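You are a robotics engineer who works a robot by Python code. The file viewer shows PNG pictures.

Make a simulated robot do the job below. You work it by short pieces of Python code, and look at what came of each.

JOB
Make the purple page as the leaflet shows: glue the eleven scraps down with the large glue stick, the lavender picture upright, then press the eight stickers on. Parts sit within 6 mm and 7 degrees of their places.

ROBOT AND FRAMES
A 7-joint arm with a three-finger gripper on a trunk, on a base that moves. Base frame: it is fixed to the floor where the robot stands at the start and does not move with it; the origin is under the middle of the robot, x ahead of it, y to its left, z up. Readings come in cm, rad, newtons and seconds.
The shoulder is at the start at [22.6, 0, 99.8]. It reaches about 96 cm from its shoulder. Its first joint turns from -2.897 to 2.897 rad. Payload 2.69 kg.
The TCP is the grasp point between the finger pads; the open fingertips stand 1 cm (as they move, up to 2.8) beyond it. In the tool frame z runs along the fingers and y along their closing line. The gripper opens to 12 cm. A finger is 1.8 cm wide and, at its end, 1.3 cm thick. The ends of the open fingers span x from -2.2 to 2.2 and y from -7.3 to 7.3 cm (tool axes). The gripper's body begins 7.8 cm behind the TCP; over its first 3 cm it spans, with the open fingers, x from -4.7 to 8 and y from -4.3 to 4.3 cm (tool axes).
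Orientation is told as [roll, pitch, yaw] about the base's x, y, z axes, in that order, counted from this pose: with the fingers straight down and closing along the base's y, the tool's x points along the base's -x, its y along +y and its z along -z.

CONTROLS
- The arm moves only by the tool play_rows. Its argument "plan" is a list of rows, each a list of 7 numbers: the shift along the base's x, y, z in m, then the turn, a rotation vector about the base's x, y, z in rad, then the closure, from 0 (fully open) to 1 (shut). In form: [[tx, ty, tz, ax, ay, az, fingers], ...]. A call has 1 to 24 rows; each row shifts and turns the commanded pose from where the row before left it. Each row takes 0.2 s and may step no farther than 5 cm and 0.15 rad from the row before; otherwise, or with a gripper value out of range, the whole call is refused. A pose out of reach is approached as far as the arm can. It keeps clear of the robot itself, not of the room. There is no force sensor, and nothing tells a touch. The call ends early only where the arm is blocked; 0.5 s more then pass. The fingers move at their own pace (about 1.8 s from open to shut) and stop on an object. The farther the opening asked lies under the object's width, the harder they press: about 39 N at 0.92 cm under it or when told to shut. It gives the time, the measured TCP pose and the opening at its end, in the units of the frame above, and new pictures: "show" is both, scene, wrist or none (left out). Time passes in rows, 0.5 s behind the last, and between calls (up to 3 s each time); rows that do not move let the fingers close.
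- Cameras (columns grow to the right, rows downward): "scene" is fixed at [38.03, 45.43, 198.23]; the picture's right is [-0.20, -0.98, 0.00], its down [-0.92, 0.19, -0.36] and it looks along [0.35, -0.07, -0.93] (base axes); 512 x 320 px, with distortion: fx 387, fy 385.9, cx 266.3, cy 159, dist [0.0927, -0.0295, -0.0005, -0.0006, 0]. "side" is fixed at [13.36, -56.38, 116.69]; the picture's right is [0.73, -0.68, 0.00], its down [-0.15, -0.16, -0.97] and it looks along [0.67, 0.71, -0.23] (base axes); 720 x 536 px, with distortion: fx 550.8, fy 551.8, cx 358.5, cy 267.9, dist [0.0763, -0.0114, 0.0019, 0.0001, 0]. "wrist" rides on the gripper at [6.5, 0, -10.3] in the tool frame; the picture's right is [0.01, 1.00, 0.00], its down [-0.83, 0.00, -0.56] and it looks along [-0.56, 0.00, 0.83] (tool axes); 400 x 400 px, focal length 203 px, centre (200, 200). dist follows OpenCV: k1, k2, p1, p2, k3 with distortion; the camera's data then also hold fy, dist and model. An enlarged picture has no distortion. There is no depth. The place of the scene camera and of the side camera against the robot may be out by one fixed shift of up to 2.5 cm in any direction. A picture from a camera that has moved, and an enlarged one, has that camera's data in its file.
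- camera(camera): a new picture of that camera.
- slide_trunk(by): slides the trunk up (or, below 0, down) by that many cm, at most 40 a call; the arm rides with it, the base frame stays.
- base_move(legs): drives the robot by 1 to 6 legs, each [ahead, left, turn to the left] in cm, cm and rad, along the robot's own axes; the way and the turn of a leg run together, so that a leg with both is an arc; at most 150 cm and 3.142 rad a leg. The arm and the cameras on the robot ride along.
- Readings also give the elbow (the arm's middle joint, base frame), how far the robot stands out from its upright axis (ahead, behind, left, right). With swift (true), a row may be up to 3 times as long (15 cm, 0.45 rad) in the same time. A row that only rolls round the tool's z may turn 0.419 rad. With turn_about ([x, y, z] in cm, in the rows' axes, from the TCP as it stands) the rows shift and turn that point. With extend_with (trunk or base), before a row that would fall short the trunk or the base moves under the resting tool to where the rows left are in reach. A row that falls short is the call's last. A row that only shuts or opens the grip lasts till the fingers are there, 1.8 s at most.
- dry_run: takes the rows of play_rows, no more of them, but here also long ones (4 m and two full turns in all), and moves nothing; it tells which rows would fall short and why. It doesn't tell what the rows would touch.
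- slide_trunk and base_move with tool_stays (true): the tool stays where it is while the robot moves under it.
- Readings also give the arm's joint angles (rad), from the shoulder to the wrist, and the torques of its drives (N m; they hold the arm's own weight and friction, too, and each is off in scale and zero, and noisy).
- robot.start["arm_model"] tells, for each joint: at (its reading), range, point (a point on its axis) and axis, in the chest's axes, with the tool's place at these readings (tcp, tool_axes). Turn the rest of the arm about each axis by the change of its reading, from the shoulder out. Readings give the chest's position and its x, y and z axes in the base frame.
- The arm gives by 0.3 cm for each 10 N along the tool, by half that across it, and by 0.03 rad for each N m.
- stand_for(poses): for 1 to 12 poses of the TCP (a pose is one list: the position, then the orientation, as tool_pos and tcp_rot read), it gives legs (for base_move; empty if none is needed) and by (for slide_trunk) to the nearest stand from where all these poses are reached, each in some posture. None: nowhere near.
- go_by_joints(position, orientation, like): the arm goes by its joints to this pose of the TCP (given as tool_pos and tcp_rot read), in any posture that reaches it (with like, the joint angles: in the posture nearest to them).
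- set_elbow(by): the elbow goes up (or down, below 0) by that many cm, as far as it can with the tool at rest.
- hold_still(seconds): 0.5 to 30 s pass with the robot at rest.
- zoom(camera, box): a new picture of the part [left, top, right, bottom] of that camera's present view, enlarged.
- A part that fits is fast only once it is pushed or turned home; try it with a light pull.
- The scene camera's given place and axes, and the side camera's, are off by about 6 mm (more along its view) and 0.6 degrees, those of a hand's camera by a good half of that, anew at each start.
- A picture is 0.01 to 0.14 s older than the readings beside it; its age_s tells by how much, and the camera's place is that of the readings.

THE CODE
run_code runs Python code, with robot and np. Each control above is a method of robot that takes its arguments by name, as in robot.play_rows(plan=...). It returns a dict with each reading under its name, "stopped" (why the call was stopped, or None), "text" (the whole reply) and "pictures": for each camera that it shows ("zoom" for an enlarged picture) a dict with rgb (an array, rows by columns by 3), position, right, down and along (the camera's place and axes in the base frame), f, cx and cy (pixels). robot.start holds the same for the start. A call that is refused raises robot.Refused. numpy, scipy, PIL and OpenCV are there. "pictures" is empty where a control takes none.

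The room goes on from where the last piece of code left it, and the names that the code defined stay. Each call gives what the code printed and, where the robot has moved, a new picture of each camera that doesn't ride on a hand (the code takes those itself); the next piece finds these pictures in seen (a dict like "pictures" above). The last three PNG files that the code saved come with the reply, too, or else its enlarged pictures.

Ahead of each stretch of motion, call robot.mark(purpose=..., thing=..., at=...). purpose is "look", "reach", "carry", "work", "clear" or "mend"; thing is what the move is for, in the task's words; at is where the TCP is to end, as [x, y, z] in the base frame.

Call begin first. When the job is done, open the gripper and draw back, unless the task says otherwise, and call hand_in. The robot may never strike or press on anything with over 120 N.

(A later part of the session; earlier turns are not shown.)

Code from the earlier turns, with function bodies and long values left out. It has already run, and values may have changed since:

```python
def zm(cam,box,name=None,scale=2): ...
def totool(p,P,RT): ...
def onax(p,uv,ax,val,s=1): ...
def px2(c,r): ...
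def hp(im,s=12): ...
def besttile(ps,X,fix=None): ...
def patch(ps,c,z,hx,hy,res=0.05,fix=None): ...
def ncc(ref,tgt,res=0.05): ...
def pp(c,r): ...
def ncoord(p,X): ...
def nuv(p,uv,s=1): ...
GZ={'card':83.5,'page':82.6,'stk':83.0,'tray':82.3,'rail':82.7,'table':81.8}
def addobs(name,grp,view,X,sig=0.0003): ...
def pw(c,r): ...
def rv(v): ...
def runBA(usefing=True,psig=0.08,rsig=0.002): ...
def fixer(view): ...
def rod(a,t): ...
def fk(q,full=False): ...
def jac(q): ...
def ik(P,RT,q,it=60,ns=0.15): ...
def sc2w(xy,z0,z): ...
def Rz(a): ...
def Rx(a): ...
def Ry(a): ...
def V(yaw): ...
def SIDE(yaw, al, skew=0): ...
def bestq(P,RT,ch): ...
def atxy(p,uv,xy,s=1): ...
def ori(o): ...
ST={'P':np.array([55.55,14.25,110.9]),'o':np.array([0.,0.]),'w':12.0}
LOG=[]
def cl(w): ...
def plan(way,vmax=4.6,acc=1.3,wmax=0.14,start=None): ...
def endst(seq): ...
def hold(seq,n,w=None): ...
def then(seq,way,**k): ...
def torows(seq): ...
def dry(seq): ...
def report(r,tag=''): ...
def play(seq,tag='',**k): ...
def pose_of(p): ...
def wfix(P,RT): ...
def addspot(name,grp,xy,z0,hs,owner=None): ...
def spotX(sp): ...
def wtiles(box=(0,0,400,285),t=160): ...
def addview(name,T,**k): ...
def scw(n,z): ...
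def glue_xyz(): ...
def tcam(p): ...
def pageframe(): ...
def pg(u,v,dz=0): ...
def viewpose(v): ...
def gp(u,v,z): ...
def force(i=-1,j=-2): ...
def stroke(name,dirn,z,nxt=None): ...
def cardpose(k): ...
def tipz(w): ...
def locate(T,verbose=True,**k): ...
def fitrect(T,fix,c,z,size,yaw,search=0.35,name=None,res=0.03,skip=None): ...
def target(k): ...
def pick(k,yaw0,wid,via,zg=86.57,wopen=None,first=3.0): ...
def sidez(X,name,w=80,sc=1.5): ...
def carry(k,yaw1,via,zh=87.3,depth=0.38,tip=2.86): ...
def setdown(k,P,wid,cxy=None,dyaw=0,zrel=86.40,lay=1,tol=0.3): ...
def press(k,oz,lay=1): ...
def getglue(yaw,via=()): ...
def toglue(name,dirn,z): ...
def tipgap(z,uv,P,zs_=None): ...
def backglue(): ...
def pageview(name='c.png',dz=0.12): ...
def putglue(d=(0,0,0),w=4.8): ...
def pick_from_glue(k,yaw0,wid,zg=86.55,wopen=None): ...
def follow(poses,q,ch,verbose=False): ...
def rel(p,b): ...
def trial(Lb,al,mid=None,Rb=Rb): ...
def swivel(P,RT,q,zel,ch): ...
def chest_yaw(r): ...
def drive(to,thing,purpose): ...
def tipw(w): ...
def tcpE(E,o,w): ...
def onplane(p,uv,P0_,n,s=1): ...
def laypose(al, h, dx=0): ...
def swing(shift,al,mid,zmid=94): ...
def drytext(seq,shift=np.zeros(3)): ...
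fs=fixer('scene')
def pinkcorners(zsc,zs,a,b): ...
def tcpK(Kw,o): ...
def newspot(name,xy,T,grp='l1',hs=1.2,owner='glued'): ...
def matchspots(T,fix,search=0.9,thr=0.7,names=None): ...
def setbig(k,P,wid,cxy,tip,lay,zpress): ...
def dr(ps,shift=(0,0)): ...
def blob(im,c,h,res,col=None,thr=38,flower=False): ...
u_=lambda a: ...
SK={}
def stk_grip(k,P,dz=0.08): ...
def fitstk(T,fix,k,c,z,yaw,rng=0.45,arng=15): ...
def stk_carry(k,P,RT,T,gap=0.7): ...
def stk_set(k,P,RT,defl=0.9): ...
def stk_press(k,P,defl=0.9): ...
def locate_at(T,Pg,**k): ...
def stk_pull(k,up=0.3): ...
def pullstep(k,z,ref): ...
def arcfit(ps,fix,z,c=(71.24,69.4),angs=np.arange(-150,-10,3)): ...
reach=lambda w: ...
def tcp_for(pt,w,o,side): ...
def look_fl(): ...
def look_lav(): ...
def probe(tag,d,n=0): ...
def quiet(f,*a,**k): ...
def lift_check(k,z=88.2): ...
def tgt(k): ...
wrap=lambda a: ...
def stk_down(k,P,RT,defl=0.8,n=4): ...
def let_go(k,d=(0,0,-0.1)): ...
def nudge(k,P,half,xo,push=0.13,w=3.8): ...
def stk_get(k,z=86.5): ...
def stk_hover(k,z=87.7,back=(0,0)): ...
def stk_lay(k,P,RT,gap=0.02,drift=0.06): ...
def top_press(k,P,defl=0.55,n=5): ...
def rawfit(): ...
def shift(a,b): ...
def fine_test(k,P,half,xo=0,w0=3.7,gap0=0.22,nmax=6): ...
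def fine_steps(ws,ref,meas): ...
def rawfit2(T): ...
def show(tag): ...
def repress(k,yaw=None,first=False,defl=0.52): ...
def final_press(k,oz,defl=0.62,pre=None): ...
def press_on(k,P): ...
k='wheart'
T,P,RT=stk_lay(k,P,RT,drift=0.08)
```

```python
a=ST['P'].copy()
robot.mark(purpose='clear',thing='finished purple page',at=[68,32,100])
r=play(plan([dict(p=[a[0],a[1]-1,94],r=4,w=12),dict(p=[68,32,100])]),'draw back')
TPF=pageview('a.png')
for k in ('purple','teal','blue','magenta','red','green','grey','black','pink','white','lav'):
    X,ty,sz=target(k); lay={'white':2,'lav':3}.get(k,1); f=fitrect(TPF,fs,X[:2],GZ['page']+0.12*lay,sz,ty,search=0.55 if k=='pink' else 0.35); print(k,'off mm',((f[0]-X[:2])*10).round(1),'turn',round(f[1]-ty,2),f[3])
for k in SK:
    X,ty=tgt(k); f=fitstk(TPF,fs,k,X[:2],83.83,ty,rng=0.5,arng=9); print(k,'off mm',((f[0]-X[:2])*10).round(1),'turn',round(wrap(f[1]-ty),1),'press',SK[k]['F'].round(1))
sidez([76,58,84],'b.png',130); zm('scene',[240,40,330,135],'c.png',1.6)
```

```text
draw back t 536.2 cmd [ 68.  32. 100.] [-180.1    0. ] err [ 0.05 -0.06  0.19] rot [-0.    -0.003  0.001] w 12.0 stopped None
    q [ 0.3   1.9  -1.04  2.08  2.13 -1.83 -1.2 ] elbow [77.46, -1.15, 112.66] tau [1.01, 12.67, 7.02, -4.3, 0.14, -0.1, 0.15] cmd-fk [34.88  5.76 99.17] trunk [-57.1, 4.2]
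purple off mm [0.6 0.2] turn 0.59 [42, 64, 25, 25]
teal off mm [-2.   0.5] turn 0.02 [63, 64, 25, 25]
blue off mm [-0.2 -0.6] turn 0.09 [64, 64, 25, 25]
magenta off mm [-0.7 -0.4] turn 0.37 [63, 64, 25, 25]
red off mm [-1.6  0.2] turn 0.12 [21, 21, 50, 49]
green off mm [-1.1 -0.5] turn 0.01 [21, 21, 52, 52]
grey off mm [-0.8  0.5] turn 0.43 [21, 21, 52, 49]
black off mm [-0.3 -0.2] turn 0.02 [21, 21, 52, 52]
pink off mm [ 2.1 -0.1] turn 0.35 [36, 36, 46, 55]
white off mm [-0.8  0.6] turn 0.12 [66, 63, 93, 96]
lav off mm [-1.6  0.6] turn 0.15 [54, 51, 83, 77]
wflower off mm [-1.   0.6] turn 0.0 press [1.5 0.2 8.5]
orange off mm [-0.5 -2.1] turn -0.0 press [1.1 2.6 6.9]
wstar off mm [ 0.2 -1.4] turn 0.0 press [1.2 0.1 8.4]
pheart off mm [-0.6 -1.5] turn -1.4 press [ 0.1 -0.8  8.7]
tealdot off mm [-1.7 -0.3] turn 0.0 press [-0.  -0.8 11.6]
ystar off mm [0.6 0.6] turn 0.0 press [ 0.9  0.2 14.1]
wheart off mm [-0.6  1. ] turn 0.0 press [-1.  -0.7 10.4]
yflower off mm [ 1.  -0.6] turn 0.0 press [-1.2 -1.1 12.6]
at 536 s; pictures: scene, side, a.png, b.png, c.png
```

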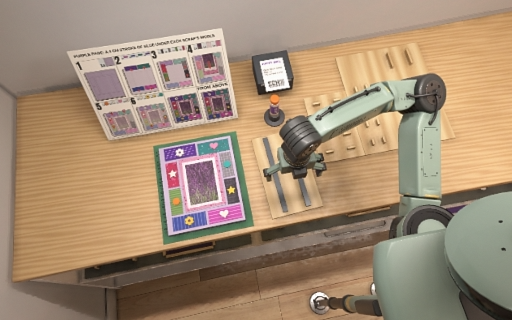

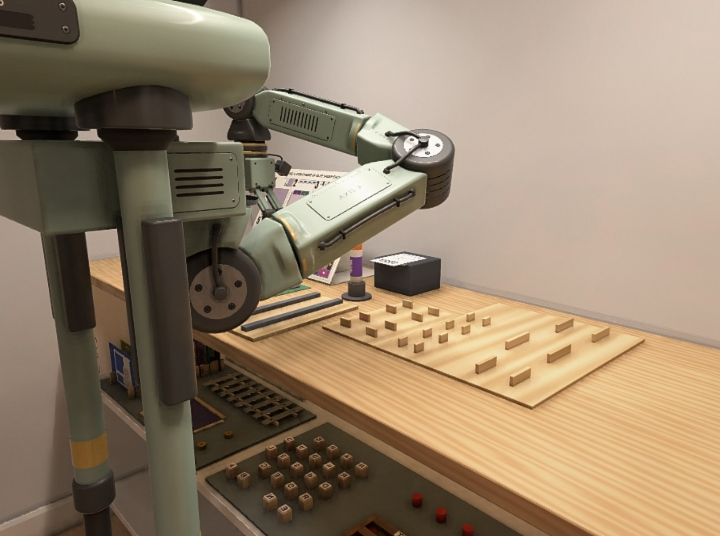

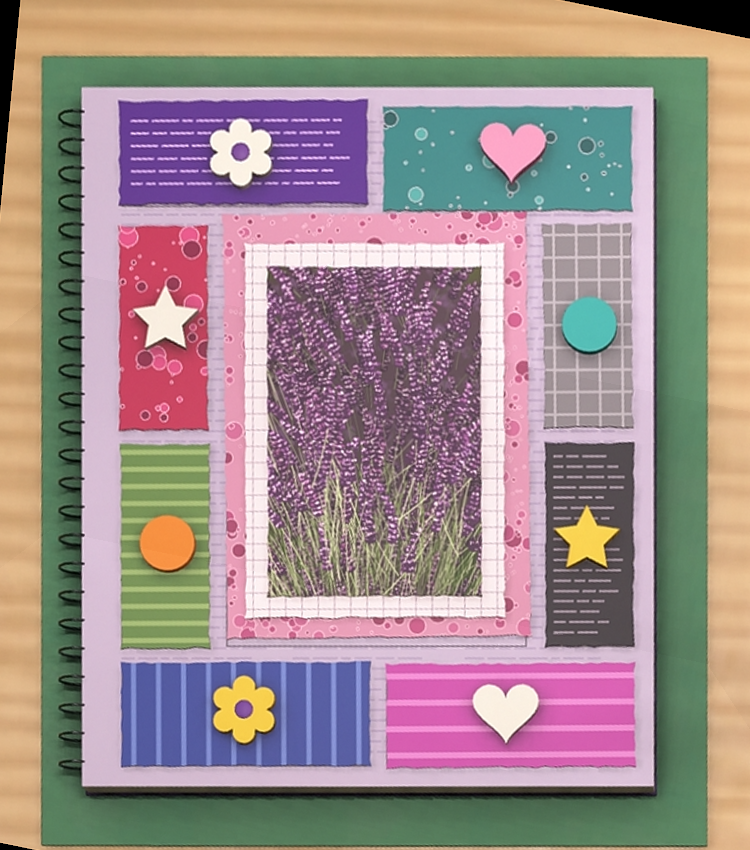

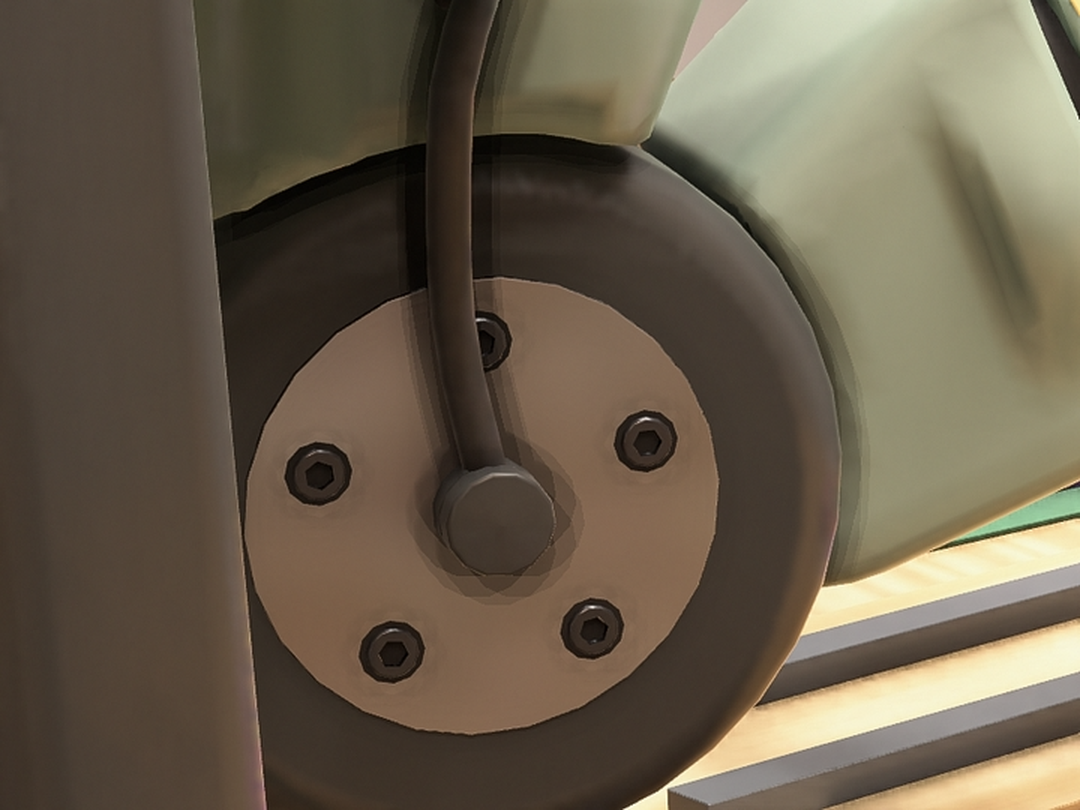

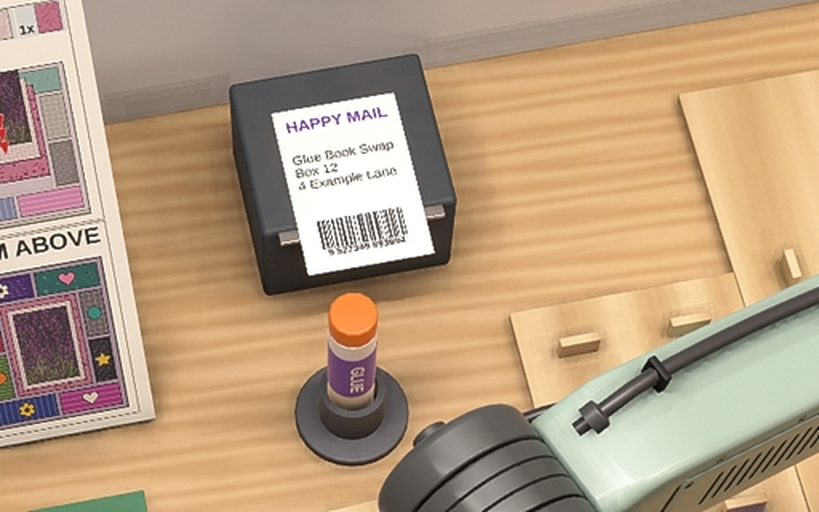

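Request:
hand_in()

```text
Handed in.
```

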